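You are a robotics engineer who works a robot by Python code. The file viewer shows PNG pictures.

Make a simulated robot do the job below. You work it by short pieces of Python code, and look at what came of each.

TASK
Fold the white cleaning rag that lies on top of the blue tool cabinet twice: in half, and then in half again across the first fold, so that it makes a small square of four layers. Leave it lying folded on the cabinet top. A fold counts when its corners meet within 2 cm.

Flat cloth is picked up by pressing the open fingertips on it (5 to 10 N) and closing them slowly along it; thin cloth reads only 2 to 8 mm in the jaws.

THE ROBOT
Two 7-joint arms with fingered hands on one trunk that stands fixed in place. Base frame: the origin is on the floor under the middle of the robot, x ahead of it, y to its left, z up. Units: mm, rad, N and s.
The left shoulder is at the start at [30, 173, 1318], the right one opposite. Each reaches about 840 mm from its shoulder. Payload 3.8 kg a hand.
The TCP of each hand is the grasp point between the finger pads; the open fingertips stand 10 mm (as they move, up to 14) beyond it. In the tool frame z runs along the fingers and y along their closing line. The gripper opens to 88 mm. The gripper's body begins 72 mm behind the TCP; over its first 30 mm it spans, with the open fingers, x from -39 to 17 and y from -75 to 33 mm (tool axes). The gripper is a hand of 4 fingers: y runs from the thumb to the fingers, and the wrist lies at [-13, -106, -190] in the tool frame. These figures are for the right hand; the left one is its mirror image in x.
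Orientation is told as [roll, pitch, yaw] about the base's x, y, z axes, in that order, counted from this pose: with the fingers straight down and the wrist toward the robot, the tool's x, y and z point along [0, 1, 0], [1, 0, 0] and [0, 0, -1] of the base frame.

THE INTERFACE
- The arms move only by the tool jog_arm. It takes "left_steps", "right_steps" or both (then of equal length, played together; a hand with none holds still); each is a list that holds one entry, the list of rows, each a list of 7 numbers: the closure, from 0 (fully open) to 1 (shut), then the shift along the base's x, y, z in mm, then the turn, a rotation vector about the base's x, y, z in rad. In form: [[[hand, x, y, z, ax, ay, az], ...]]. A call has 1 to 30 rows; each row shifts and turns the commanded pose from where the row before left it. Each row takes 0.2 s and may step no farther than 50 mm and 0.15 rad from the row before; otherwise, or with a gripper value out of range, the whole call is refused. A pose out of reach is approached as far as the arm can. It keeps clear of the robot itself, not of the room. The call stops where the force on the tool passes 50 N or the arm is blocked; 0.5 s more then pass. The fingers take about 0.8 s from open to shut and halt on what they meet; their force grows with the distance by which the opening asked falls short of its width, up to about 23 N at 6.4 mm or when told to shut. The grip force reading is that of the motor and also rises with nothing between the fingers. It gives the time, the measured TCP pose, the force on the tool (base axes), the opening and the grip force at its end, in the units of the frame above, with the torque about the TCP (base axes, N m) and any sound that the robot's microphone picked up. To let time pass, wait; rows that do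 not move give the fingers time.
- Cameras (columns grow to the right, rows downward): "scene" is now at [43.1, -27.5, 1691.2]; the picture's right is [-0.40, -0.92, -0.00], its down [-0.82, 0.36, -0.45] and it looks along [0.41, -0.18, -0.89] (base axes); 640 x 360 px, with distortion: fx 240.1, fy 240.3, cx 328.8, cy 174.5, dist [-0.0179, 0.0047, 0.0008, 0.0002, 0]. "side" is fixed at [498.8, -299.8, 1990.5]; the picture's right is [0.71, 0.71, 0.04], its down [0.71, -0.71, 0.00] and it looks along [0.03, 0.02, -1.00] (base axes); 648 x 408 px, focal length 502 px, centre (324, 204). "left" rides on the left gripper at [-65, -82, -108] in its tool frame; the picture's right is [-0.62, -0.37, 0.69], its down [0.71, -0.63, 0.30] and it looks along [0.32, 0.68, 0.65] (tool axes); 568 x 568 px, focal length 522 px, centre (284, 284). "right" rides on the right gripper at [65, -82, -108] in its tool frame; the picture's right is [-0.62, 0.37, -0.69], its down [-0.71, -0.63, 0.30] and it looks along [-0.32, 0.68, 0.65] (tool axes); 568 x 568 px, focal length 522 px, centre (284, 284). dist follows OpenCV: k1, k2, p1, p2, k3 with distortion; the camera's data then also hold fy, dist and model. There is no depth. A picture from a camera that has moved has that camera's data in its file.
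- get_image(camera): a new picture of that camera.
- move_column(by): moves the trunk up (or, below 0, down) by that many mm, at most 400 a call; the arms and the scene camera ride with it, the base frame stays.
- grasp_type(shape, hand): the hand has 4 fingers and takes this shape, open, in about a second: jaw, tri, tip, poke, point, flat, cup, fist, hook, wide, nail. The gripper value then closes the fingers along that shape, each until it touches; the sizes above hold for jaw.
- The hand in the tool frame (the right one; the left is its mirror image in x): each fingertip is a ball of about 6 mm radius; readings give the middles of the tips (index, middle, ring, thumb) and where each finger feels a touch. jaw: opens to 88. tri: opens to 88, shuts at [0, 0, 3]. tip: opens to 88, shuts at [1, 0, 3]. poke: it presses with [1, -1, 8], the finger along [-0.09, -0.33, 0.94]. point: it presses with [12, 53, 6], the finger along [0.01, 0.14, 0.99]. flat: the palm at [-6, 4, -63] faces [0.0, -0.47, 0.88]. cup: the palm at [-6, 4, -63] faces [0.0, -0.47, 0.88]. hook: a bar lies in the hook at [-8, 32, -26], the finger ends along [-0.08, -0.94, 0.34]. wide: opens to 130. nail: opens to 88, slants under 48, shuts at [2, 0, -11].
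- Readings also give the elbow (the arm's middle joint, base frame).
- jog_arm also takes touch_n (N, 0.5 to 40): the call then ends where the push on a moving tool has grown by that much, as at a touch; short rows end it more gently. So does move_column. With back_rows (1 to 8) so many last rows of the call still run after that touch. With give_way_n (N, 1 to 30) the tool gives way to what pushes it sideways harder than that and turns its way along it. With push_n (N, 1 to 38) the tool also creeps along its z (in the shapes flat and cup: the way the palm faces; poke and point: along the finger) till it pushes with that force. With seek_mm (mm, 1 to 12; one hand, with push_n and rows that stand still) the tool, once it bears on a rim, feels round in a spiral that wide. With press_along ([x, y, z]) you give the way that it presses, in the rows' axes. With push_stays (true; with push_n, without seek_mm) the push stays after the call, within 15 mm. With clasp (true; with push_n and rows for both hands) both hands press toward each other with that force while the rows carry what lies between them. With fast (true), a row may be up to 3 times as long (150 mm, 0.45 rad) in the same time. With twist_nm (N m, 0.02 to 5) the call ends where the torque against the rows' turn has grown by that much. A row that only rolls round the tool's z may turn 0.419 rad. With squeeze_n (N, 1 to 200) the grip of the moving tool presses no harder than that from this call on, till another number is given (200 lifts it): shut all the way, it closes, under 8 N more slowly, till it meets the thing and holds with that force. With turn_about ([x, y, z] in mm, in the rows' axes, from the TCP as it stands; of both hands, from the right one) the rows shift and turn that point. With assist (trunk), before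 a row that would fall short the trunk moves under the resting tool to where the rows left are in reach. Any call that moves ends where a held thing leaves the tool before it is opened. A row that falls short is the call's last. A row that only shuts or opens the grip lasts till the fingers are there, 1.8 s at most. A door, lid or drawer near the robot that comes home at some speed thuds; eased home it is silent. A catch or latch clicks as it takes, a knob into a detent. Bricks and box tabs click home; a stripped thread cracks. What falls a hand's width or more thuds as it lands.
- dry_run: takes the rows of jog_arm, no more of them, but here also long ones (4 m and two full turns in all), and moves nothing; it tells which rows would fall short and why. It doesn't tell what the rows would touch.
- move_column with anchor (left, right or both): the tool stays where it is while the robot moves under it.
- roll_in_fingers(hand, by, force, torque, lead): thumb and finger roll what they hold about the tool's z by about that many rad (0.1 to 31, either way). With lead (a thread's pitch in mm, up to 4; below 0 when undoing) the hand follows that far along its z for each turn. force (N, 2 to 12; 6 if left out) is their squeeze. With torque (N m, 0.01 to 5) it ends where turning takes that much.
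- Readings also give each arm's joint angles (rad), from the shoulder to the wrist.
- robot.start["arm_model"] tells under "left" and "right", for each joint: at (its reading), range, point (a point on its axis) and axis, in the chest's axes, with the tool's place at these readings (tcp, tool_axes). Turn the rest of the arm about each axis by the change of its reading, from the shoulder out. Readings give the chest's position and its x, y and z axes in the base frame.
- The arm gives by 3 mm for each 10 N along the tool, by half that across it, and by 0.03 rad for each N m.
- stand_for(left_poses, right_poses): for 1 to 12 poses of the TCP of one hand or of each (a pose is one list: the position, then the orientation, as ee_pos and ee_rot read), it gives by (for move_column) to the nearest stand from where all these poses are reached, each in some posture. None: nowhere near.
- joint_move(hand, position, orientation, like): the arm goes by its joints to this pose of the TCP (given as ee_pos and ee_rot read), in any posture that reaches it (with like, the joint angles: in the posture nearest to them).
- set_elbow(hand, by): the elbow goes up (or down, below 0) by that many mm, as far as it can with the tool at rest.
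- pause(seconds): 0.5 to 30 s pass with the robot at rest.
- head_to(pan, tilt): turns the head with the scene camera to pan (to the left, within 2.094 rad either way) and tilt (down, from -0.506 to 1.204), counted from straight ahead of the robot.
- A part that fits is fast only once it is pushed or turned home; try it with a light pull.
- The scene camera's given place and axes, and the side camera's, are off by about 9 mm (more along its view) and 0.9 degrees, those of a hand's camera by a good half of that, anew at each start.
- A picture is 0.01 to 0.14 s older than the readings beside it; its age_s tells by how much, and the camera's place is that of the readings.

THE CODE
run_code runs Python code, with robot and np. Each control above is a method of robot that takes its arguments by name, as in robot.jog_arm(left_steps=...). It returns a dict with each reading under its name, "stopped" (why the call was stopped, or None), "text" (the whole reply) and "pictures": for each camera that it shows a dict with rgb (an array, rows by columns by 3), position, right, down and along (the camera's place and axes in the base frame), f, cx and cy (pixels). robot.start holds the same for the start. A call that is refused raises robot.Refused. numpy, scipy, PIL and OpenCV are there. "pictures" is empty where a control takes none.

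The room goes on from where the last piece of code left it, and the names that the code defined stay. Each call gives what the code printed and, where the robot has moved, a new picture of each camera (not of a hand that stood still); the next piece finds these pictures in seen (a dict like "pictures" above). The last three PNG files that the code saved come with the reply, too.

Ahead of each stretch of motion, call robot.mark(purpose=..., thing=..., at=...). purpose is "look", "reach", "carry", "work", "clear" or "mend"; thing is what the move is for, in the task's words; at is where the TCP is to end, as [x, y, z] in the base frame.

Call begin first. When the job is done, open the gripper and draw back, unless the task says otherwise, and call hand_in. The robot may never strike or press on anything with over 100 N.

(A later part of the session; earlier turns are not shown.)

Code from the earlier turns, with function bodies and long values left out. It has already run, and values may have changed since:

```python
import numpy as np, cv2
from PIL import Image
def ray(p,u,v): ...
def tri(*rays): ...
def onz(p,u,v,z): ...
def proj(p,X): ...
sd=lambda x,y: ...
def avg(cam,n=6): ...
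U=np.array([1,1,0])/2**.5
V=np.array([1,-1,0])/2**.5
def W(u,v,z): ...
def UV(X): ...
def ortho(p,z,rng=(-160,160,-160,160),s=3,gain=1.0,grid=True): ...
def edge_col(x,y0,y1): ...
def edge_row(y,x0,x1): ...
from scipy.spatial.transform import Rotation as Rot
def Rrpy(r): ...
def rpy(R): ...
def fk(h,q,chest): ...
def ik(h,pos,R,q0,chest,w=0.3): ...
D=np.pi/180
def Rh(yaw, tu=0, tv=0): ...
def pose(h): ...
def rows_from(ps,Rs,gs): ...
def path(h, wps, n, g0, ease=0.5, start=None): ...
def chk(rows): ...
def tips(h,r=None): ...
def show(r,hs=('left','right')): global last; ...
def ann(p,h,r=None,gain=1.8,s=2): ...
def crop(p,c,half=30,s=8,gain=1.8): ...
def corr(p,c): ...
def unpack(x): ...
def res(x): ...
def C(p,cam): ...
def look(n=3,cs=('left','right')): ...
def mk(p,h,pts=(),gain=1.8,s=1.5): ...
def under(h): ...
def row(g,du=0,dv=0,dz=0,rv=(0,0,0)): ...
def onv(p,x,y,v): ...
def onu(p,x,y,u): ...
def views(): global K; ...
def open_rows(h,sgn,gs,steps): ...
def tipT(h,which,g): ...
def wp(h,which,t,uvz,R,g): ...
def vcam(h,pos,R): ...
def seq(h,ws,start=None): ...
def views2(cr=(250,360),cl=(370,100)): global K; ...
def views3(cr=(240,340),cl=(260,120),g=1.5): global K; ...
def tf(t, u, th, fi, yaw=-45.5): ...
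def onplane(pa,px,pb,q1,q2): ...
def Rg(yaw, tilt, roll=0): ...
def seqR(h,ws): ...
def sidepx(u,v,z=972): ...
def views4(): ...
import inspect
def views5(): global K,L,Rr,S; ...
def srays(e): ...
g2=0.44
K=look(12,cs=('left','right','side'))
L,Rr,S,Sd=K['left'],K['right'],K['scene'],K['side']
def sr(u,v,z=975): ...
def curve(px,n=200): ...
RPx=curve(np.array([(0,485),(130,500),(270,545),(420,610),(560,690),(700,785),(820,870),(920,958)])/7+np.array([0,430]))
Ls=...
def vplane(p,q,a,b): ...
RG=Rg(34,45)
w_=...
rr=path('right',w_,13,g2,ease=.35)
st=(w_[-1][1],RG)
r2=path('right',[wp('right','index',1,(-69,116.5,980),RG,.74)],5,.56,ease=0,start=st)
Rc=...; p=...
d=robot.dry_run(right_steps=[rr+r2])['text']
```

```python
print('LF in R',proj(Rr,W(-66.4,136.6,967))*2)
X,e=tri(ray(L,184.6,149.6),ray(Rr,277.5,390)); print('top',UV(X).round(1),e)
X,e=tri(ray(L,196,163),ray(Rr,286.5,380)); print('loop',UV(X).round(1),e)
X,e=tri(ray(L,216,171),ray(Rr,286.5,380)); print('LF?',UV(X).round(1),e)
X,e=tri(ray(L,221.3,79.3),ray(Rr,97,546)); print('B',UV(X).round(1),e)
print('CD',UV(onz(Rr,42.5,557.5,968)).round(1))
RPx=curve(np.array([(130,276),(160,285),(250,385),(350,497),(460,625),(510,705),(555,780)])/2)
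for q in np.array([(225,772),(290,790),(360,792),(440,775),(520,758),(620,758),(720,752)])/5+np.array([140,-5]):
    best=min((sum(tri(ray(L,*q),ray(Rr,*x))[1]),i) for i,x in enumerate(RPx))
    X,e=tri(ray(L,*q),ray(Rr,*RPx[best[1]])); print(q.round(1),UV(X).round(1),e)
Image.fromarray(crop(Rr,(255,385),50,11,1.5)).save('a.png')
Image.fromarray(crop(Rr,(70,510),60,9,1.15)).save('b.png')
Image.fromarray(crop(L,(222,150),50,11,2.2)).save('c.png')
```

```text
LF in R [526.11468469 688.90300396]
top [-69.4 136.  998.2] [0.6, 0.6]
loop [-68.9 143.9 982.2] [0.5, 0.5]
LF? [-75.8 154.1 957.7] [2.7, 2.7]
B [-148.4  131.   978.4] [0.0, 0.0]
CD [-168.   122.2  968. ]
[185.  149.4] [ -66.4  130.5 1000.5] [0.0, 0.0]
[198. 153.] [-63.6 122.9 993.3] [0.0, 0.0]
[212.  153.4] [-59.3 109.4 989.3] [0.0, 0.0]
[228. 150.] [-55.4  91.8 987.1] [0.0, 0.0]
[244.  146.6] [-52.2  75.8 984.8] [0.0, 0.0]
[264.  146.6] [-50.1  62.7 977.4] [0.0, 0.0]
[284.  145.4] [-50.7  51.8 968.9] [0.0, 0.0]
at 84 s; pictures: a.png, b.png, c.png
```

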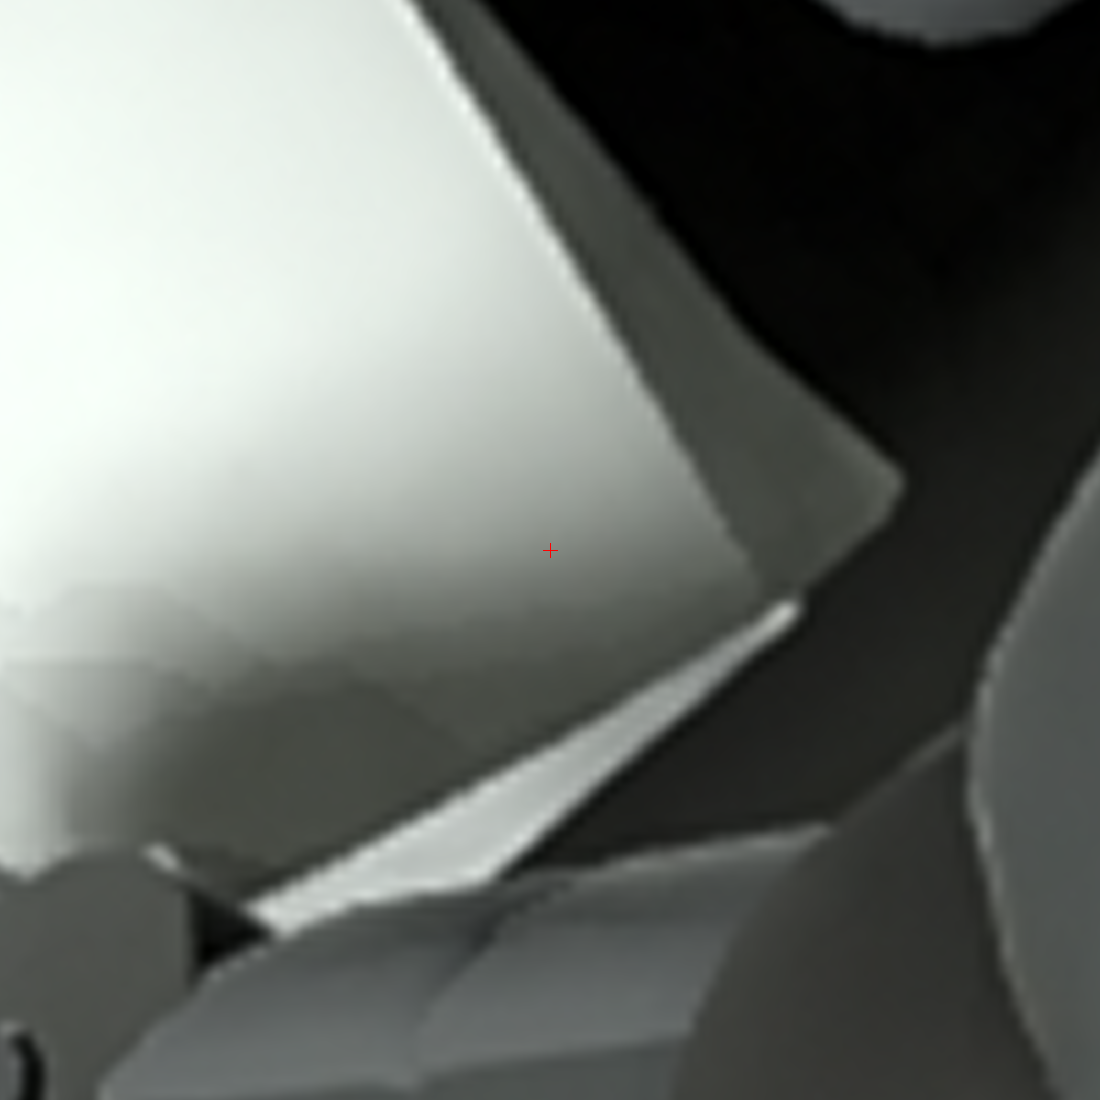

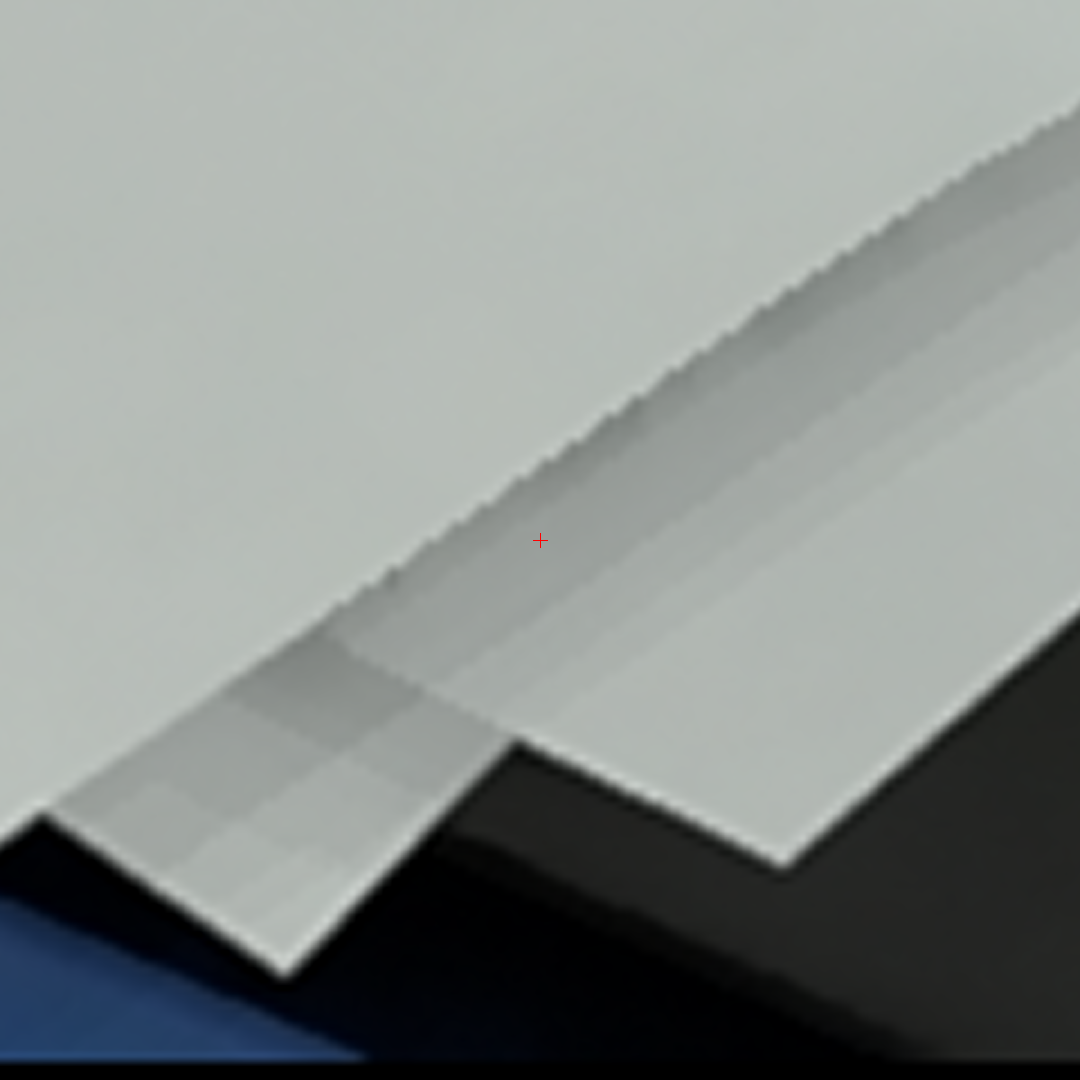

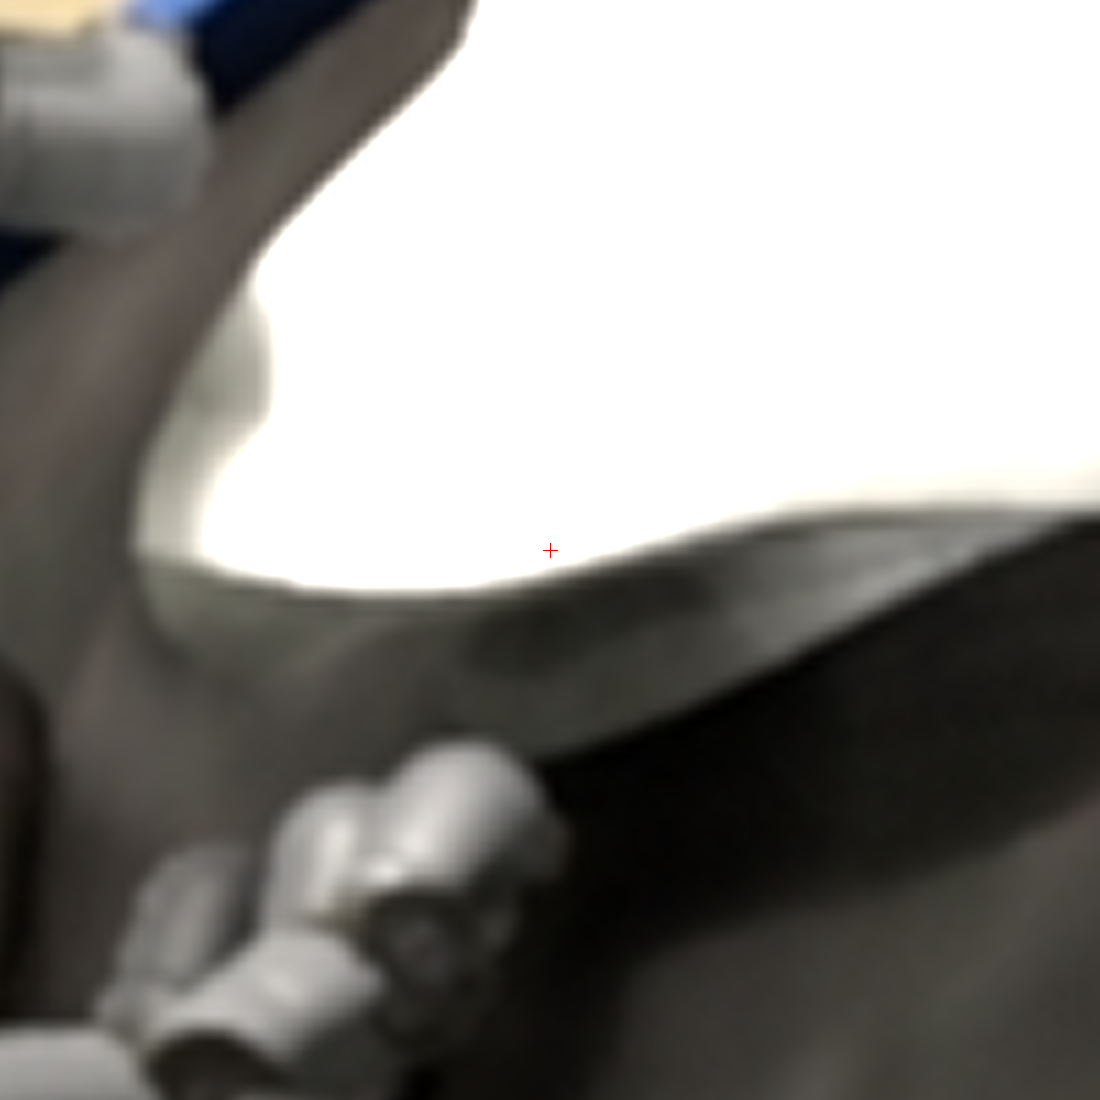

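```python
w2=wp('right','index',1,(-69,116.5,980),RG,.72)
r2=path('right',[w2],6,.56,ease=0.2)
robot.mark(purpose='mend',thing='white cleaning rag',at=[float(x) for x in w2[1]])
r=robot.jog_arm(right_steps=[r2],squeeze_n=8); show(r,('right',))
def views6():
    global K,L,Rr,S,Sd
    K=look(6,cs=('left','right','side'))
    L,Rr,Sd=K['left'],K['right'],K['side']
    Image.fromarray(mk(Rr,None,gain=1.25,s=2)).save('a.png')
    Image.fromarray(crop(L,(235,95),100,5,1.3)).save('b.png')
    Image.fromarray(ortho(Sd,975,rng=(-185,-35,0,160),s=6,gain=1.15)).save('c.png')
views6()
```

```text
t 85.4 stopped None
right uvz [-79.5 121.4 994.6] rot [ 0.1 44.9 34.1] F [0.9, 0.3, 0.7] w 22.4 gf 2.5 q [0.298, 1.183, -0.482, 0.616, 0.012, 1.293, -1.047] elb [-116. -132. 1269.]
   tips [[-69.5, 118.6, 981.2], [-70.3, 133.3, 979.3], [-74.0, 146.1, 984.1], [-86.3, 119.8, 1000.5]]
at 85 s; pictures: scene, right, side, a.png, b.png, c.png
```

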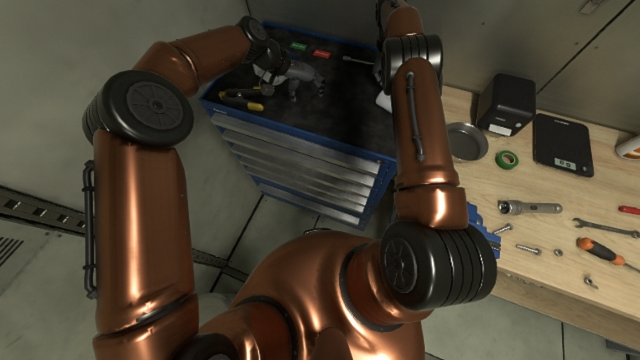

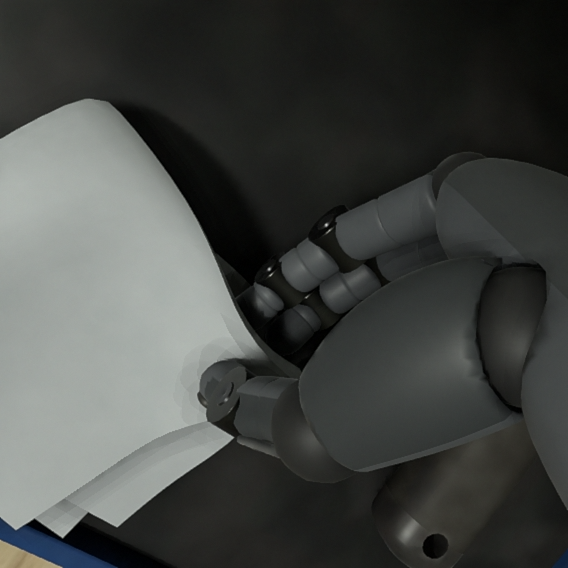

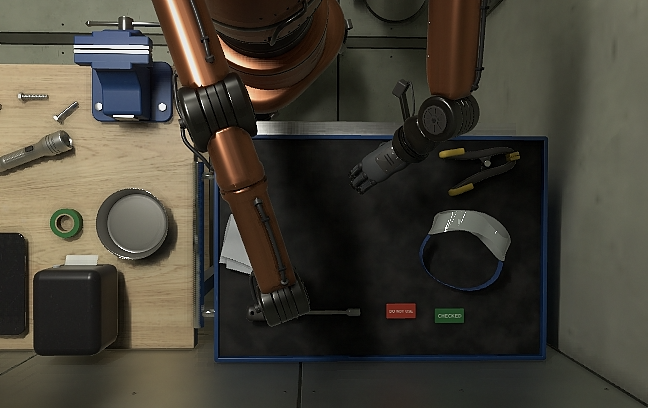

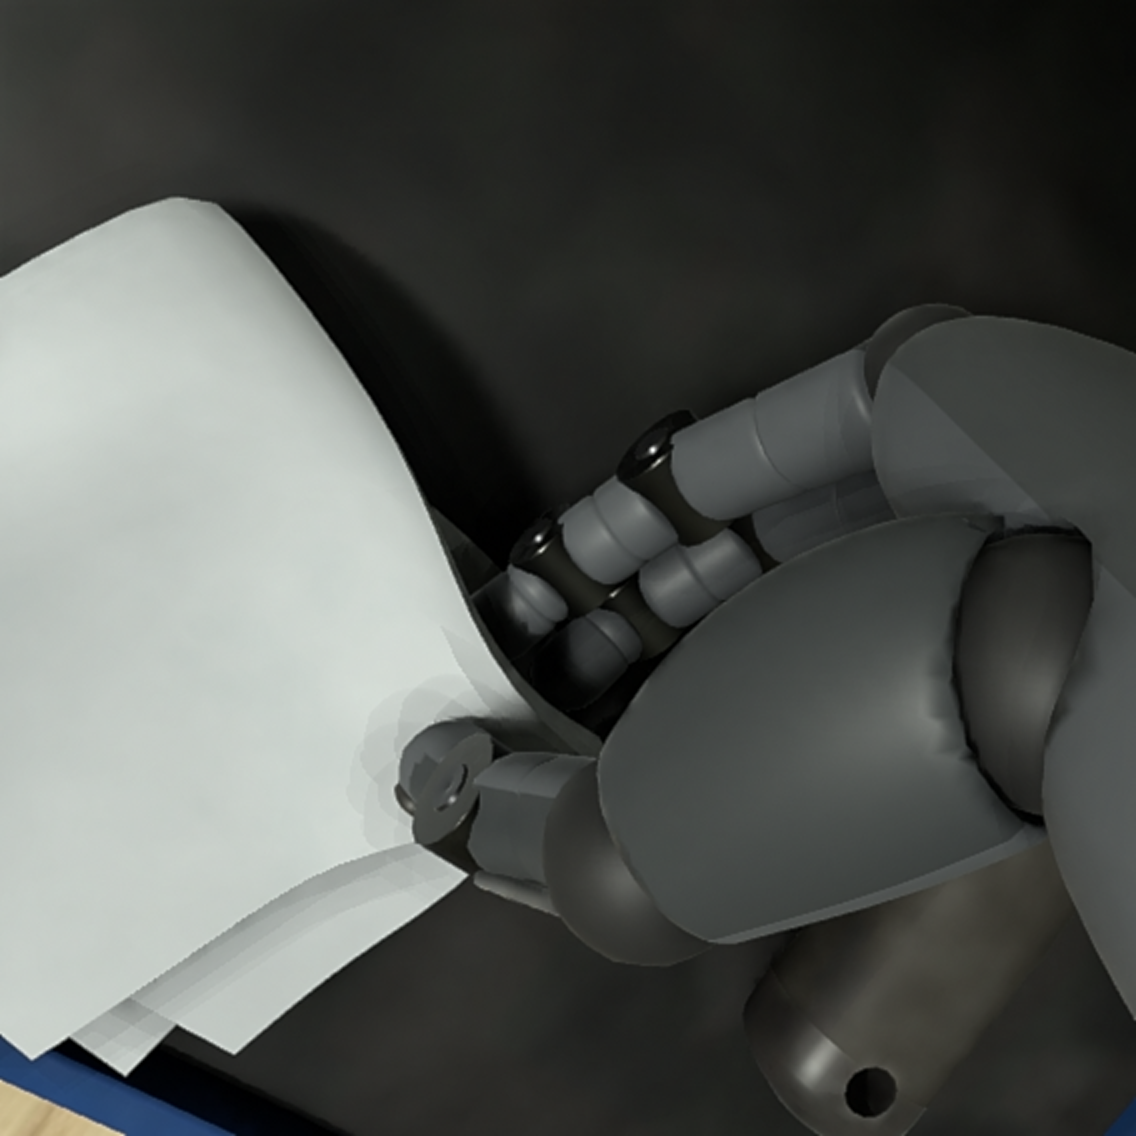

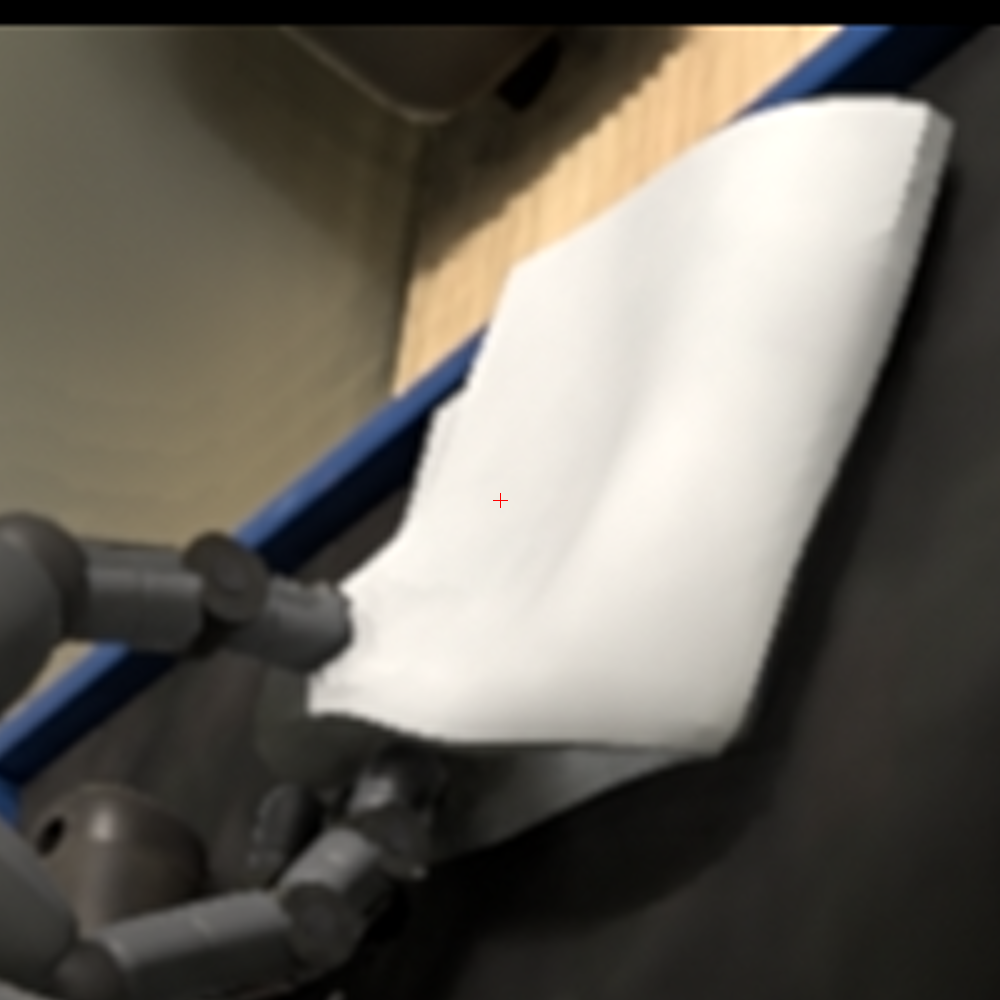

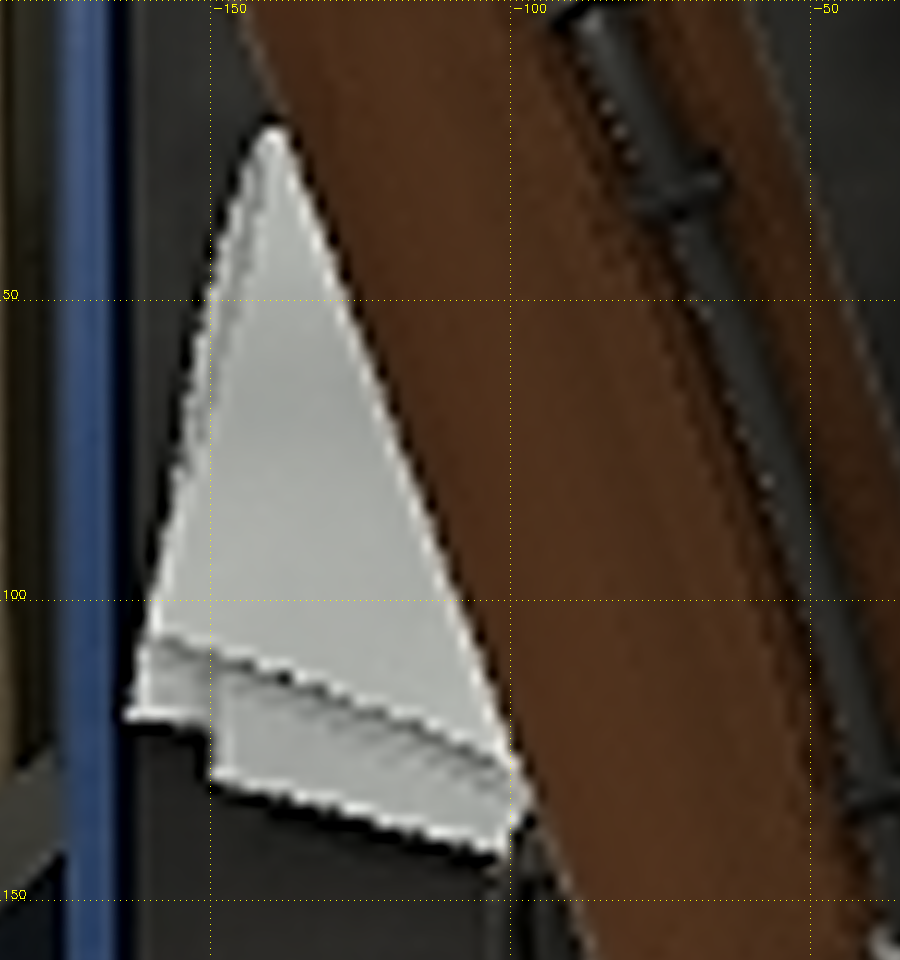

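```python
p,Rc=pose('right')
rr=[row(.82),row(.92,0,0,1),row(1,0,0,1),row(1)]+[row(1,0,-.5,3),row(1,.3,-1,4),row(1,.3,-1,4),row(1,0,-.5,3)]
robot.mark(purpose='mend',thing='white cleaning rag',at=[float(x) for x in p+np.array([0,0,16])-3*V])
r=robot.jog_arm(right_steps=[rr],squeeze_n=8); show(r,('right',)); views6()
```

```text
t 87.6 stopped None
right uvz [ -80.9  116.4 1010.9] rot [ 0. 45. 34.] F [-0.2, -0.4, -0.9] w 11.5 gf 8.2 q [0.271, 1.129, -0.487, 0.686, 0.003, 1.283, -1.045] elb [-113. -136. 1288.]
   tips [[-74.8, 112.7, 1000.9], [-75.3, 127.4, 1000.2], [-78.9, 140.1, 1004.4], [-84.5, 115.1, 1012.9]]
at 88 s; pictures: scene, right, side, a.png, b.png, c.png
```

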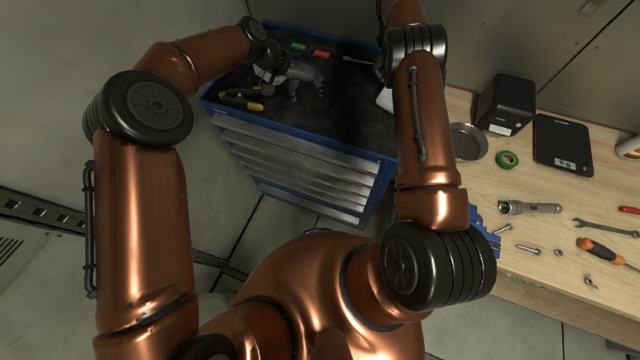

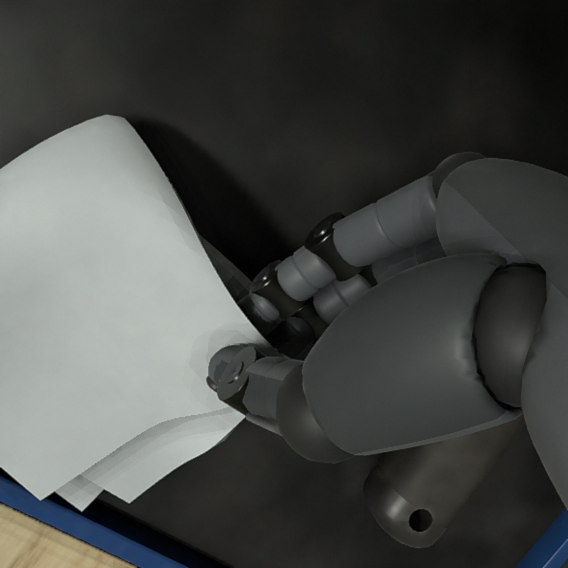

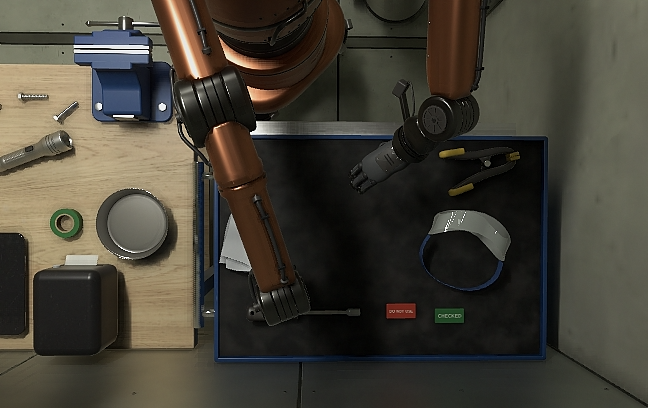

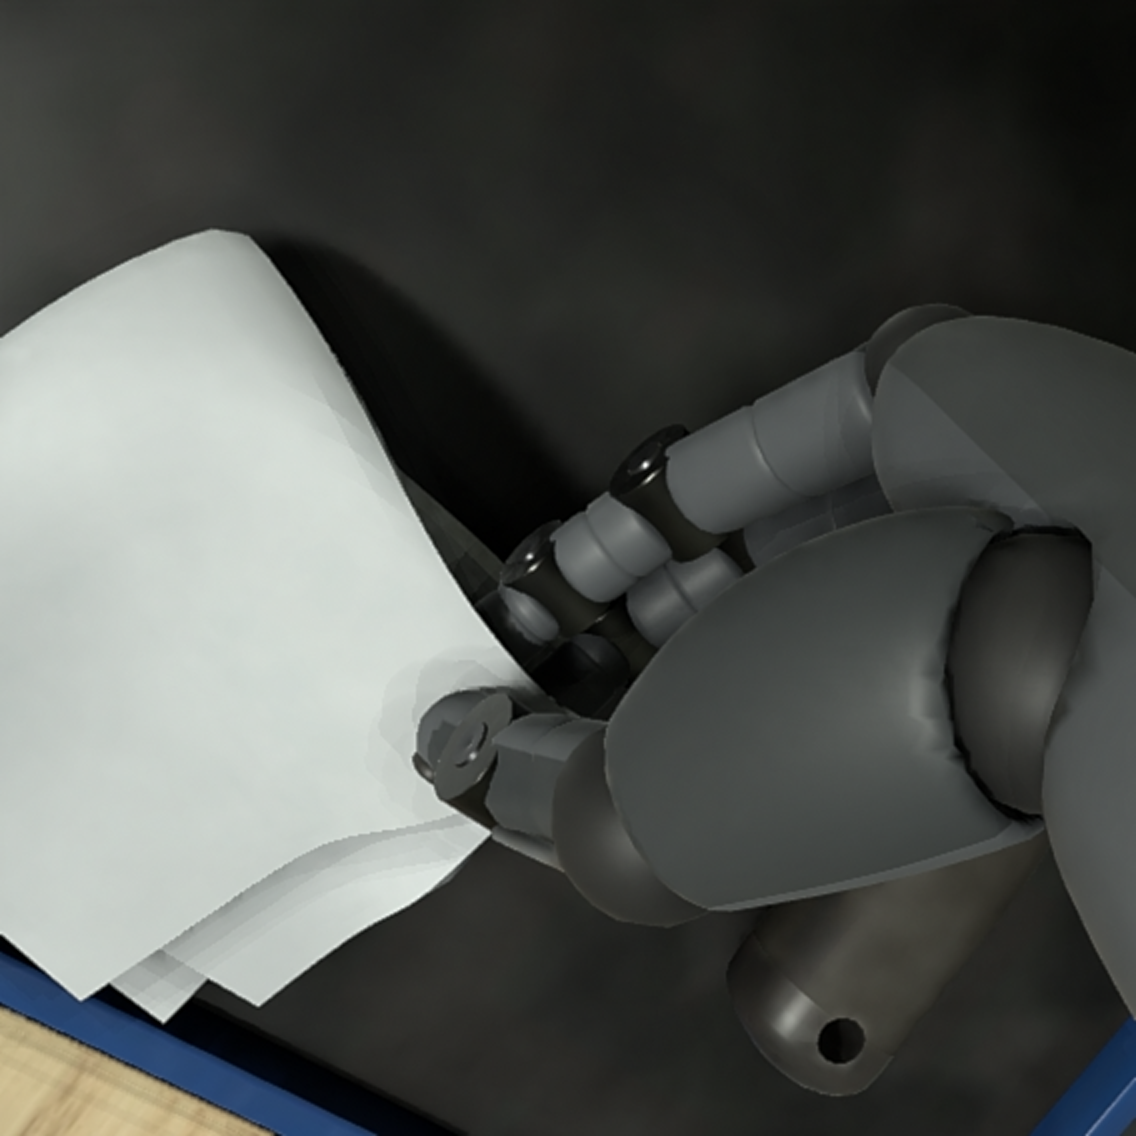

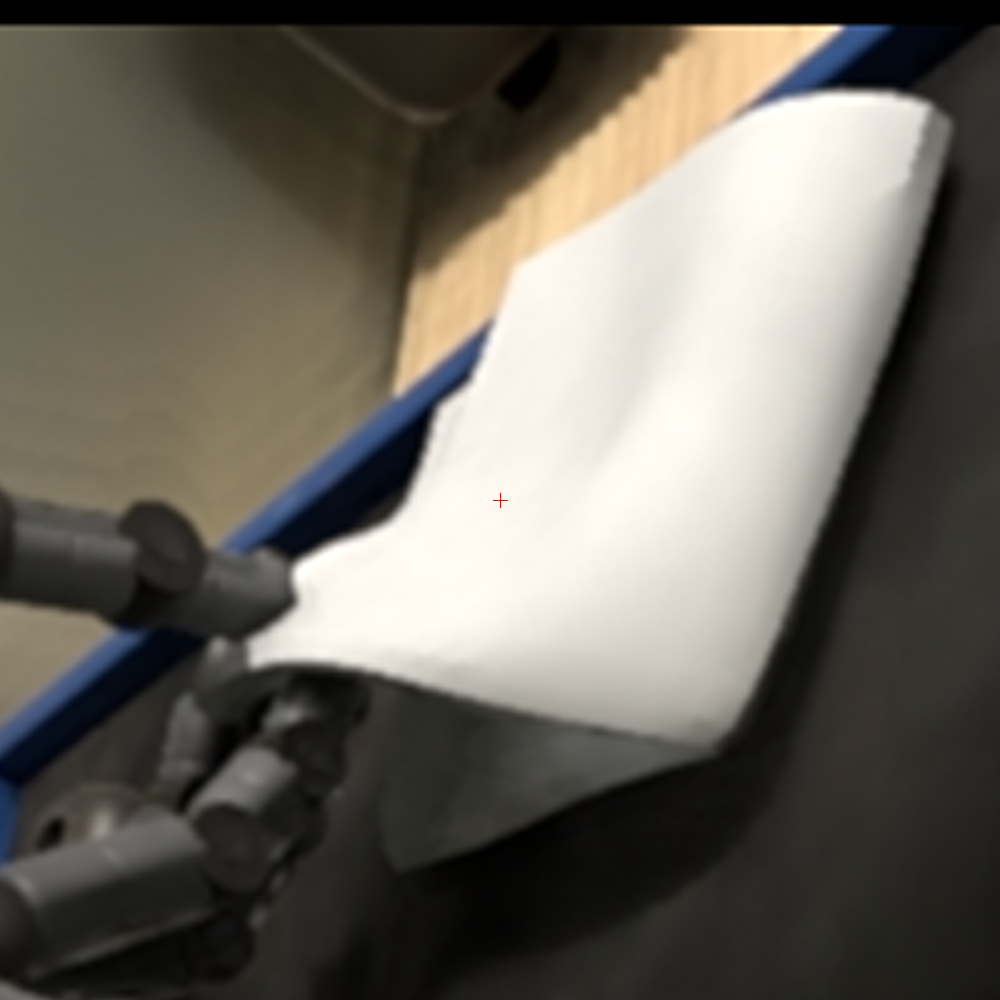

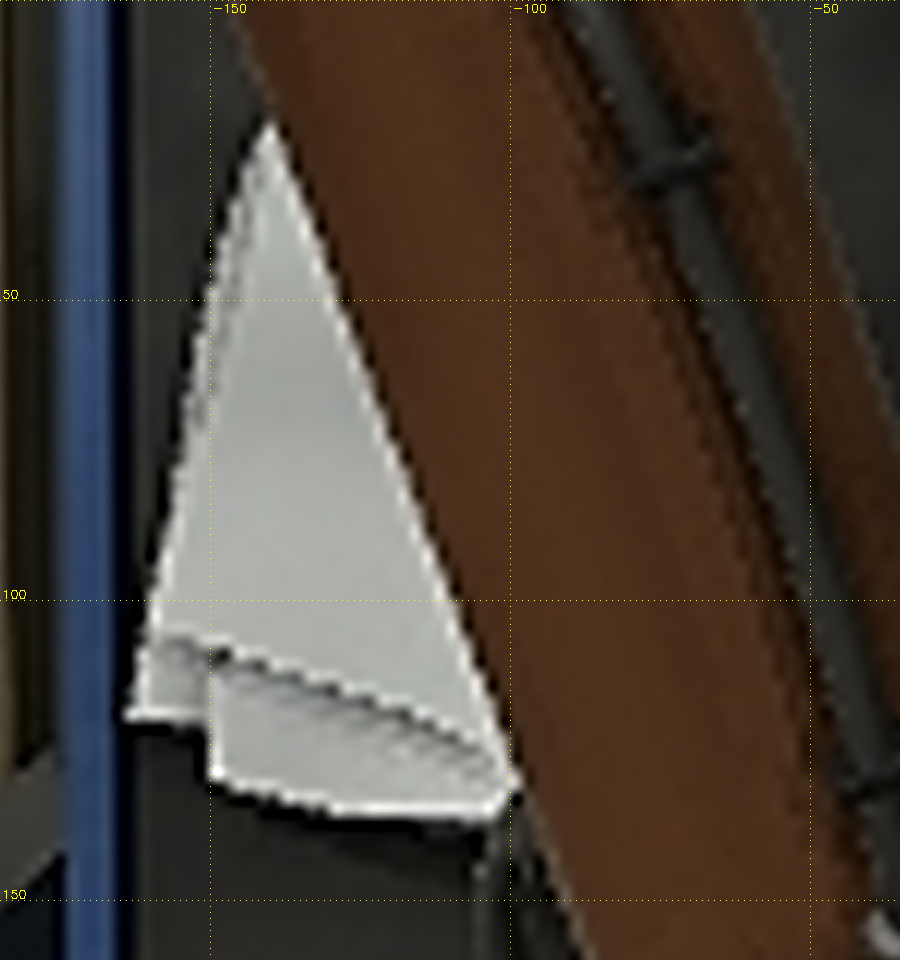

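```python
p0,R0=pose('right'); T=tips('right'); P0=(T[0]*.25+T[1]*.25+T[3]*.5)
H0=W(-50,50,972); a_=(-0.965*U-0.26*V); a_/=np.linalg.norm(a_); b_=(-0.26*U+0.965*V); b_/=np.linalg.norm(b_); Z=np.array([0,0,1.])
ax=np.cross(b_,Z)   # turning b toward z
Pt=R0.T@(P0-p0)
print(UV(P0),(P0-H0)@a_,(P0-H0)@b_,(P0-H0)@Z)
r0=np.hypot((P0-H0)@b_,(P0-H0)@Z); f0=np.degrees(np.arctan2((P0-H0)@Z,(P0-H0)@b_)); al=(P0-H0)@a_
def flap(phi,dt=0,dr=0,da=0,k=1.0,yaw=0):
    e=b_*np.cos(phi*D)+Z*np.sin(phi*D)
    P=H0+a_*(al+da)+e*(r0+dr)
    R=Rot.from_rotvec(ax*(phi-f0)*k*D).as_matrix()@R0
    # more tilt: turn about the crease edge so the wrist goes toward +u
    t=Rot.from_rotvec(e*dt*D).as_matrix()
    if (t@(-R[:,2])-(-R[:,2]))@U*np.sign(dt)<0: t=t.T
    R=Rot.from_rotvec(Z*yaw*D).as_matrix()@t@R
    return P-R@Pt,R
print(r0,f0)
for phi,dt in ((45,8),(65,18),(85,25)):
    p,R=flap(phi,dt,-2); print(phi,UV(p).round(0),'wrist',UV(p+R@np.array([-13,-106,-190])).round(0),'cam',UV(p+R@np.array([65,-82,-108])).round(0))
ws=[(t,)+flap(phi,dt,dr,da)+(1,) for t,phi,dt,dr,da in ((.33,42,8,-1,-1),(.66,58,15,-2,-2),(1,72,22,-3,-3))]
rr=path('right',ws,12,1,ease=.4); print(chk(rr))
print(robot.dry_run(right_steps=[rr])['text'])
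pl,Rl=pose('left'); print('left',UV(pl),'wrist',UV(pl+Rl@np.array([13,-106,-190])).round(0),'cam',UV(L['position']).round(0))
```

```text
[ -79.80570452  117.54398144 1006.70961643] 11.207656120168897 72.97230909495958 34.7096164282641
80.80665422629217 25.438312964079586
45 [ -75.   98. 1031.] wrist [  21.   68. 1224.] cam [ -15.    6. 1134.]
65 [ -69.   76. 1046.] wrist [  68.    8. 1201.] cam [  22.  -30. 1103.]
85 [ -61.   50. 1052.] wrist [ 102.  -44. 1162.] cam [  46.  -56. 1061.]
(np.float64(7.2), np.float64(0.094))
every row is in reach
right fingertips at the last pose, as now bent (base frame): [[505.0, -415.0, 1038.0], [510.0, -425.0, 1047.0], [513.0, -430.0, 1061.0], [497.0, -411.0, 1051.0]]
left [ 131.30972927  -72.61986643 1057.        ] wrist [ 225. -136. 1243.] cam [ 161. -180. 1161.]
at 88 s; pictures: scene, side
```

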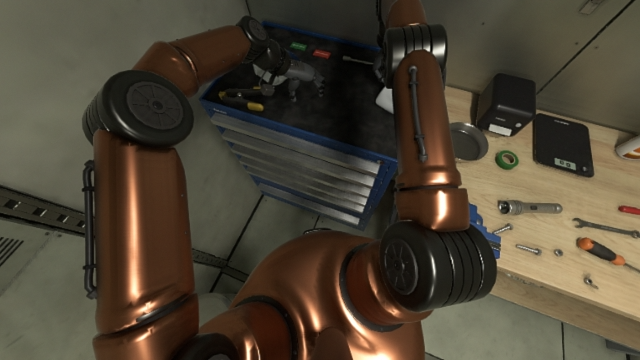

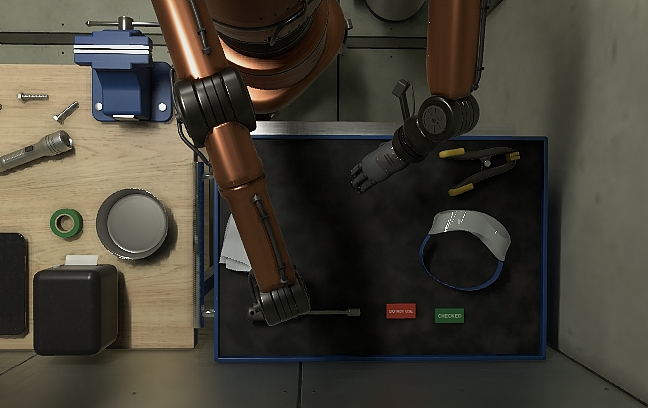

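```python
ws=[(t,)+flap(phi,dt,dr,da)+(1,) for t,phi,dt,dr,da in ((.5,44,9,-1,-1),(1,62,18,-2,-2))]
rr=path('right',ws,10,1,ease=.4); print(chk(rr))
robot.mark(purpose='mend',thing='white cleaning rag',at=[float(x) for x in ws[-1][1]])
r=robot.jog_arm(right_steps=[rr]); show(r,('right',)); views6()
```

```text
(np.float64(6.2), np.float64(0.088))
t 90.1 stopped None
right uvz [ -66.5   79.9 1046.2] rot [-54.9  43.3 -19. ] F [1.2, 0.7, 0.5] w 10.6 gf 8.8 q [-0.297, 1.157, -0.993, 1.276, -0.258, 0.855, -0.33] elb [  -2. -233. 1344.]
   tips [[-65.1, 82.2, 1035.3], [-66.7, 94.2, 1041.9], [-70.4, 102.9, 1054.3], [-69.2, 76.5, 1050.7]]
at 90 s; pictures: scene, right, side, a.png, b.png, c.png
```

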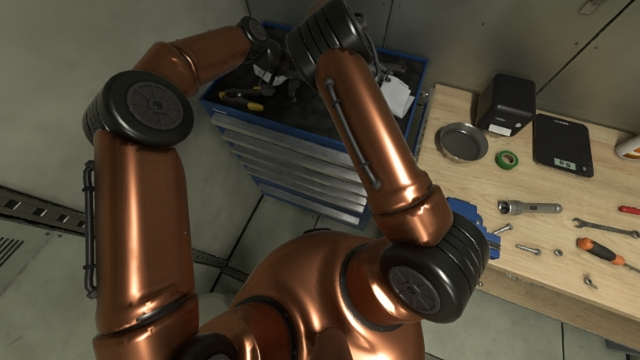

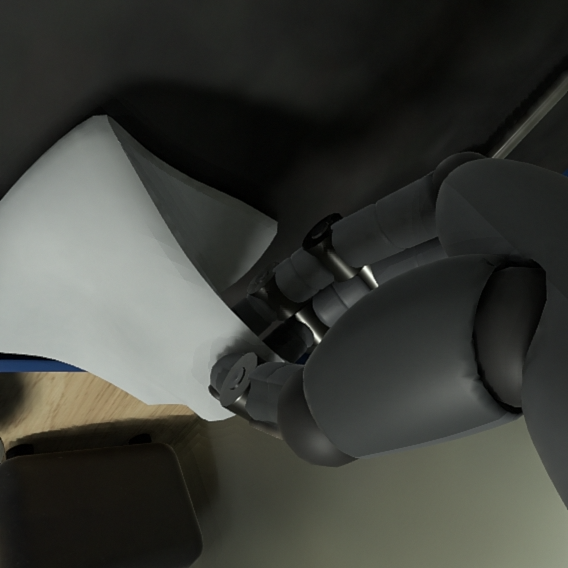

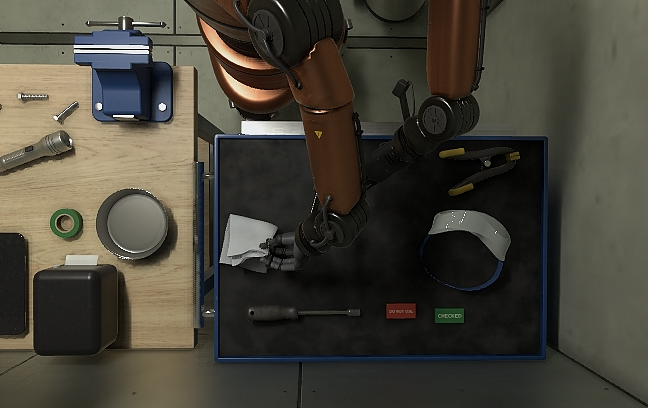

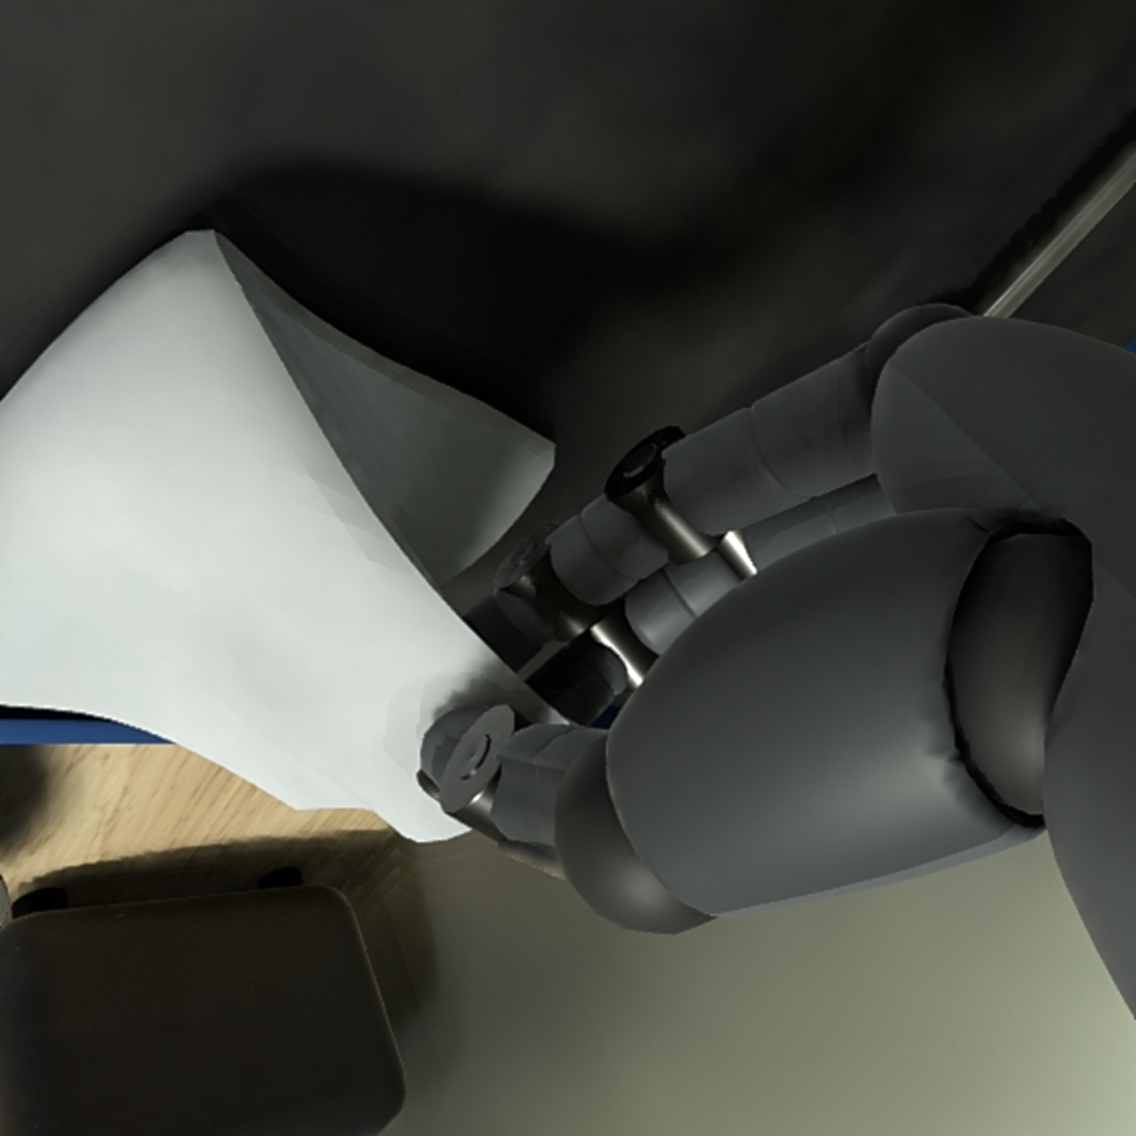

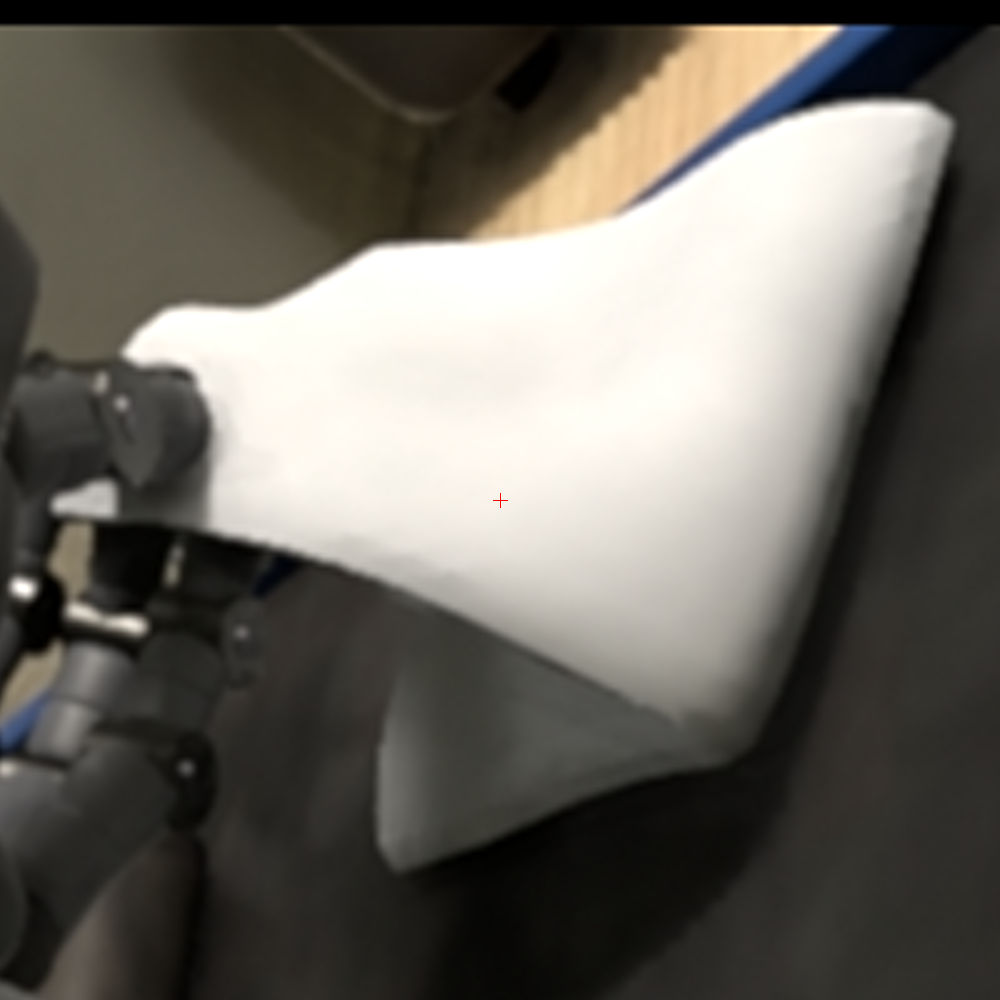

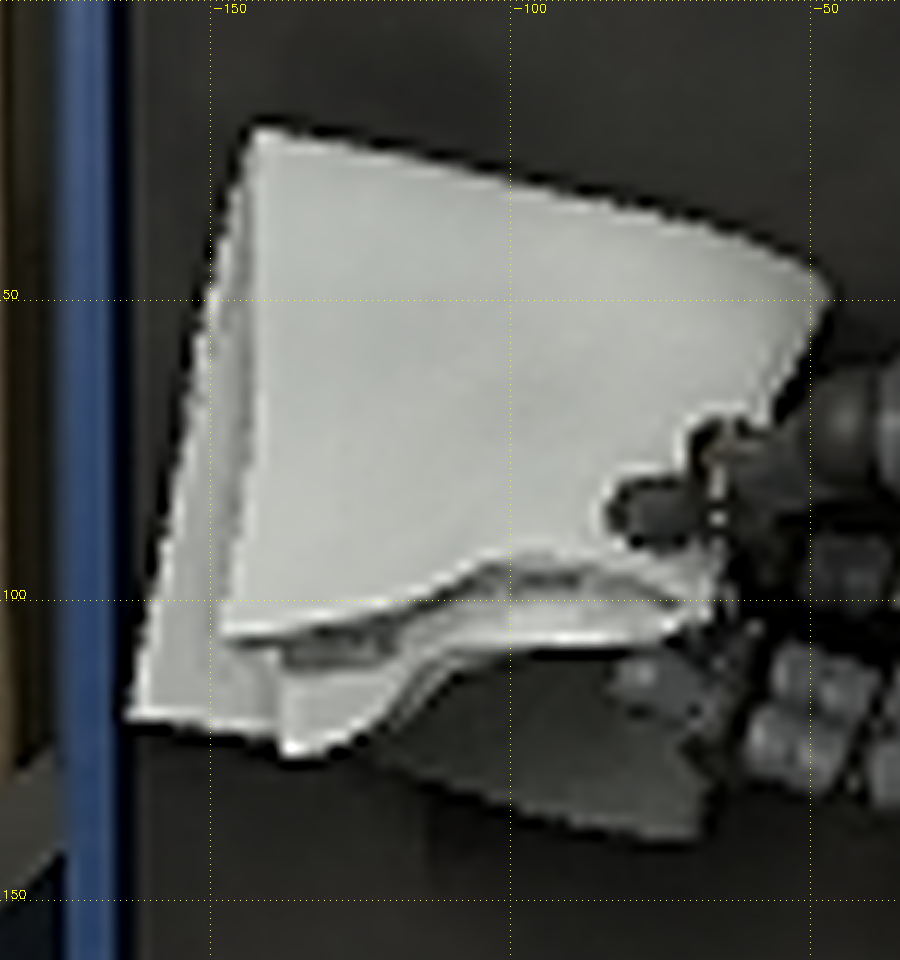

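```python
def flap2(phi,phiR,dt,dr=0,da=0,yaw=0):
    e=b_*np.cos(phi*D)+Z*np.sin(phi*D); P=H0+a_*(al+da)+e*(r0+dr)
    _,R=flap(phiR,dt,yaw=yaw); return P-R@Pt,R
ws=[(.5,)+flap2(80,68,18,-3,-1)+(1,),(1,)+flap2(97,74,18,-4,0)+(1,)]
rr=path('right',ws,8,1,ease=.4); print(chk(rr))
p,R=ws[-1][1:3]; print(UV(p).round(0),'wrist',UV(p+R@np.array([-13,-106,-190])).round(0),'cam',UV(p+R@np.array([65,-82,-108])).round(0))
d=robot.dry_run(right_steps=[rr])['text']; print(d)
if d.startswith('every row'):
    robot.mark(purpose='mend',thing='white cleaning rag',at=[float(x) for x in ws[-1][1]])
    r=robot.jog_arm(right_steps=[rr]); show(r,('right',)); views6()
    S=avg('scene',8); Image.fromarray(np.hstack([crop(L,(235,95),100,5,1.3),crop(S,(396,92),25,20,1.2)])).save('b.png')
```

```text
(np.float64(7.1), np.float64(0.032))
[ -57.   34. 1050.] wrist [  86.  -56. 1188.] cam [  35.  -79. 1087.]
every row is in reach
right fingertips at the last pose, as now bent (base frame): [[485.0, -388.0, 1039.0], [491.0, -397.0, 1049.0], [493.0, -402.0, 1062.0], [476.0, -385.0, 1053.0]]
t 92.2 stopped None
right uvz [ -59.    33.7 1049.7] rot [-64.3  34.  -24.9] F [-0.4, -0.2, -0.3] w 10.5 gf 7.4 q [-0.553, 1.257, -1.154, 1.564, -0.312, 0.679, -0.054] elb [  41. -304. 1346.]
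   tips [[-58.2, 38.1, 1039.4], [-59.5, 48.6, 1048.3], [-62.4, 54.6, 1062.4], [-61.6, 30.9, 1052.6]]
at 92 s; pictures: scene, right, side, a.png, c.png, b.png
```

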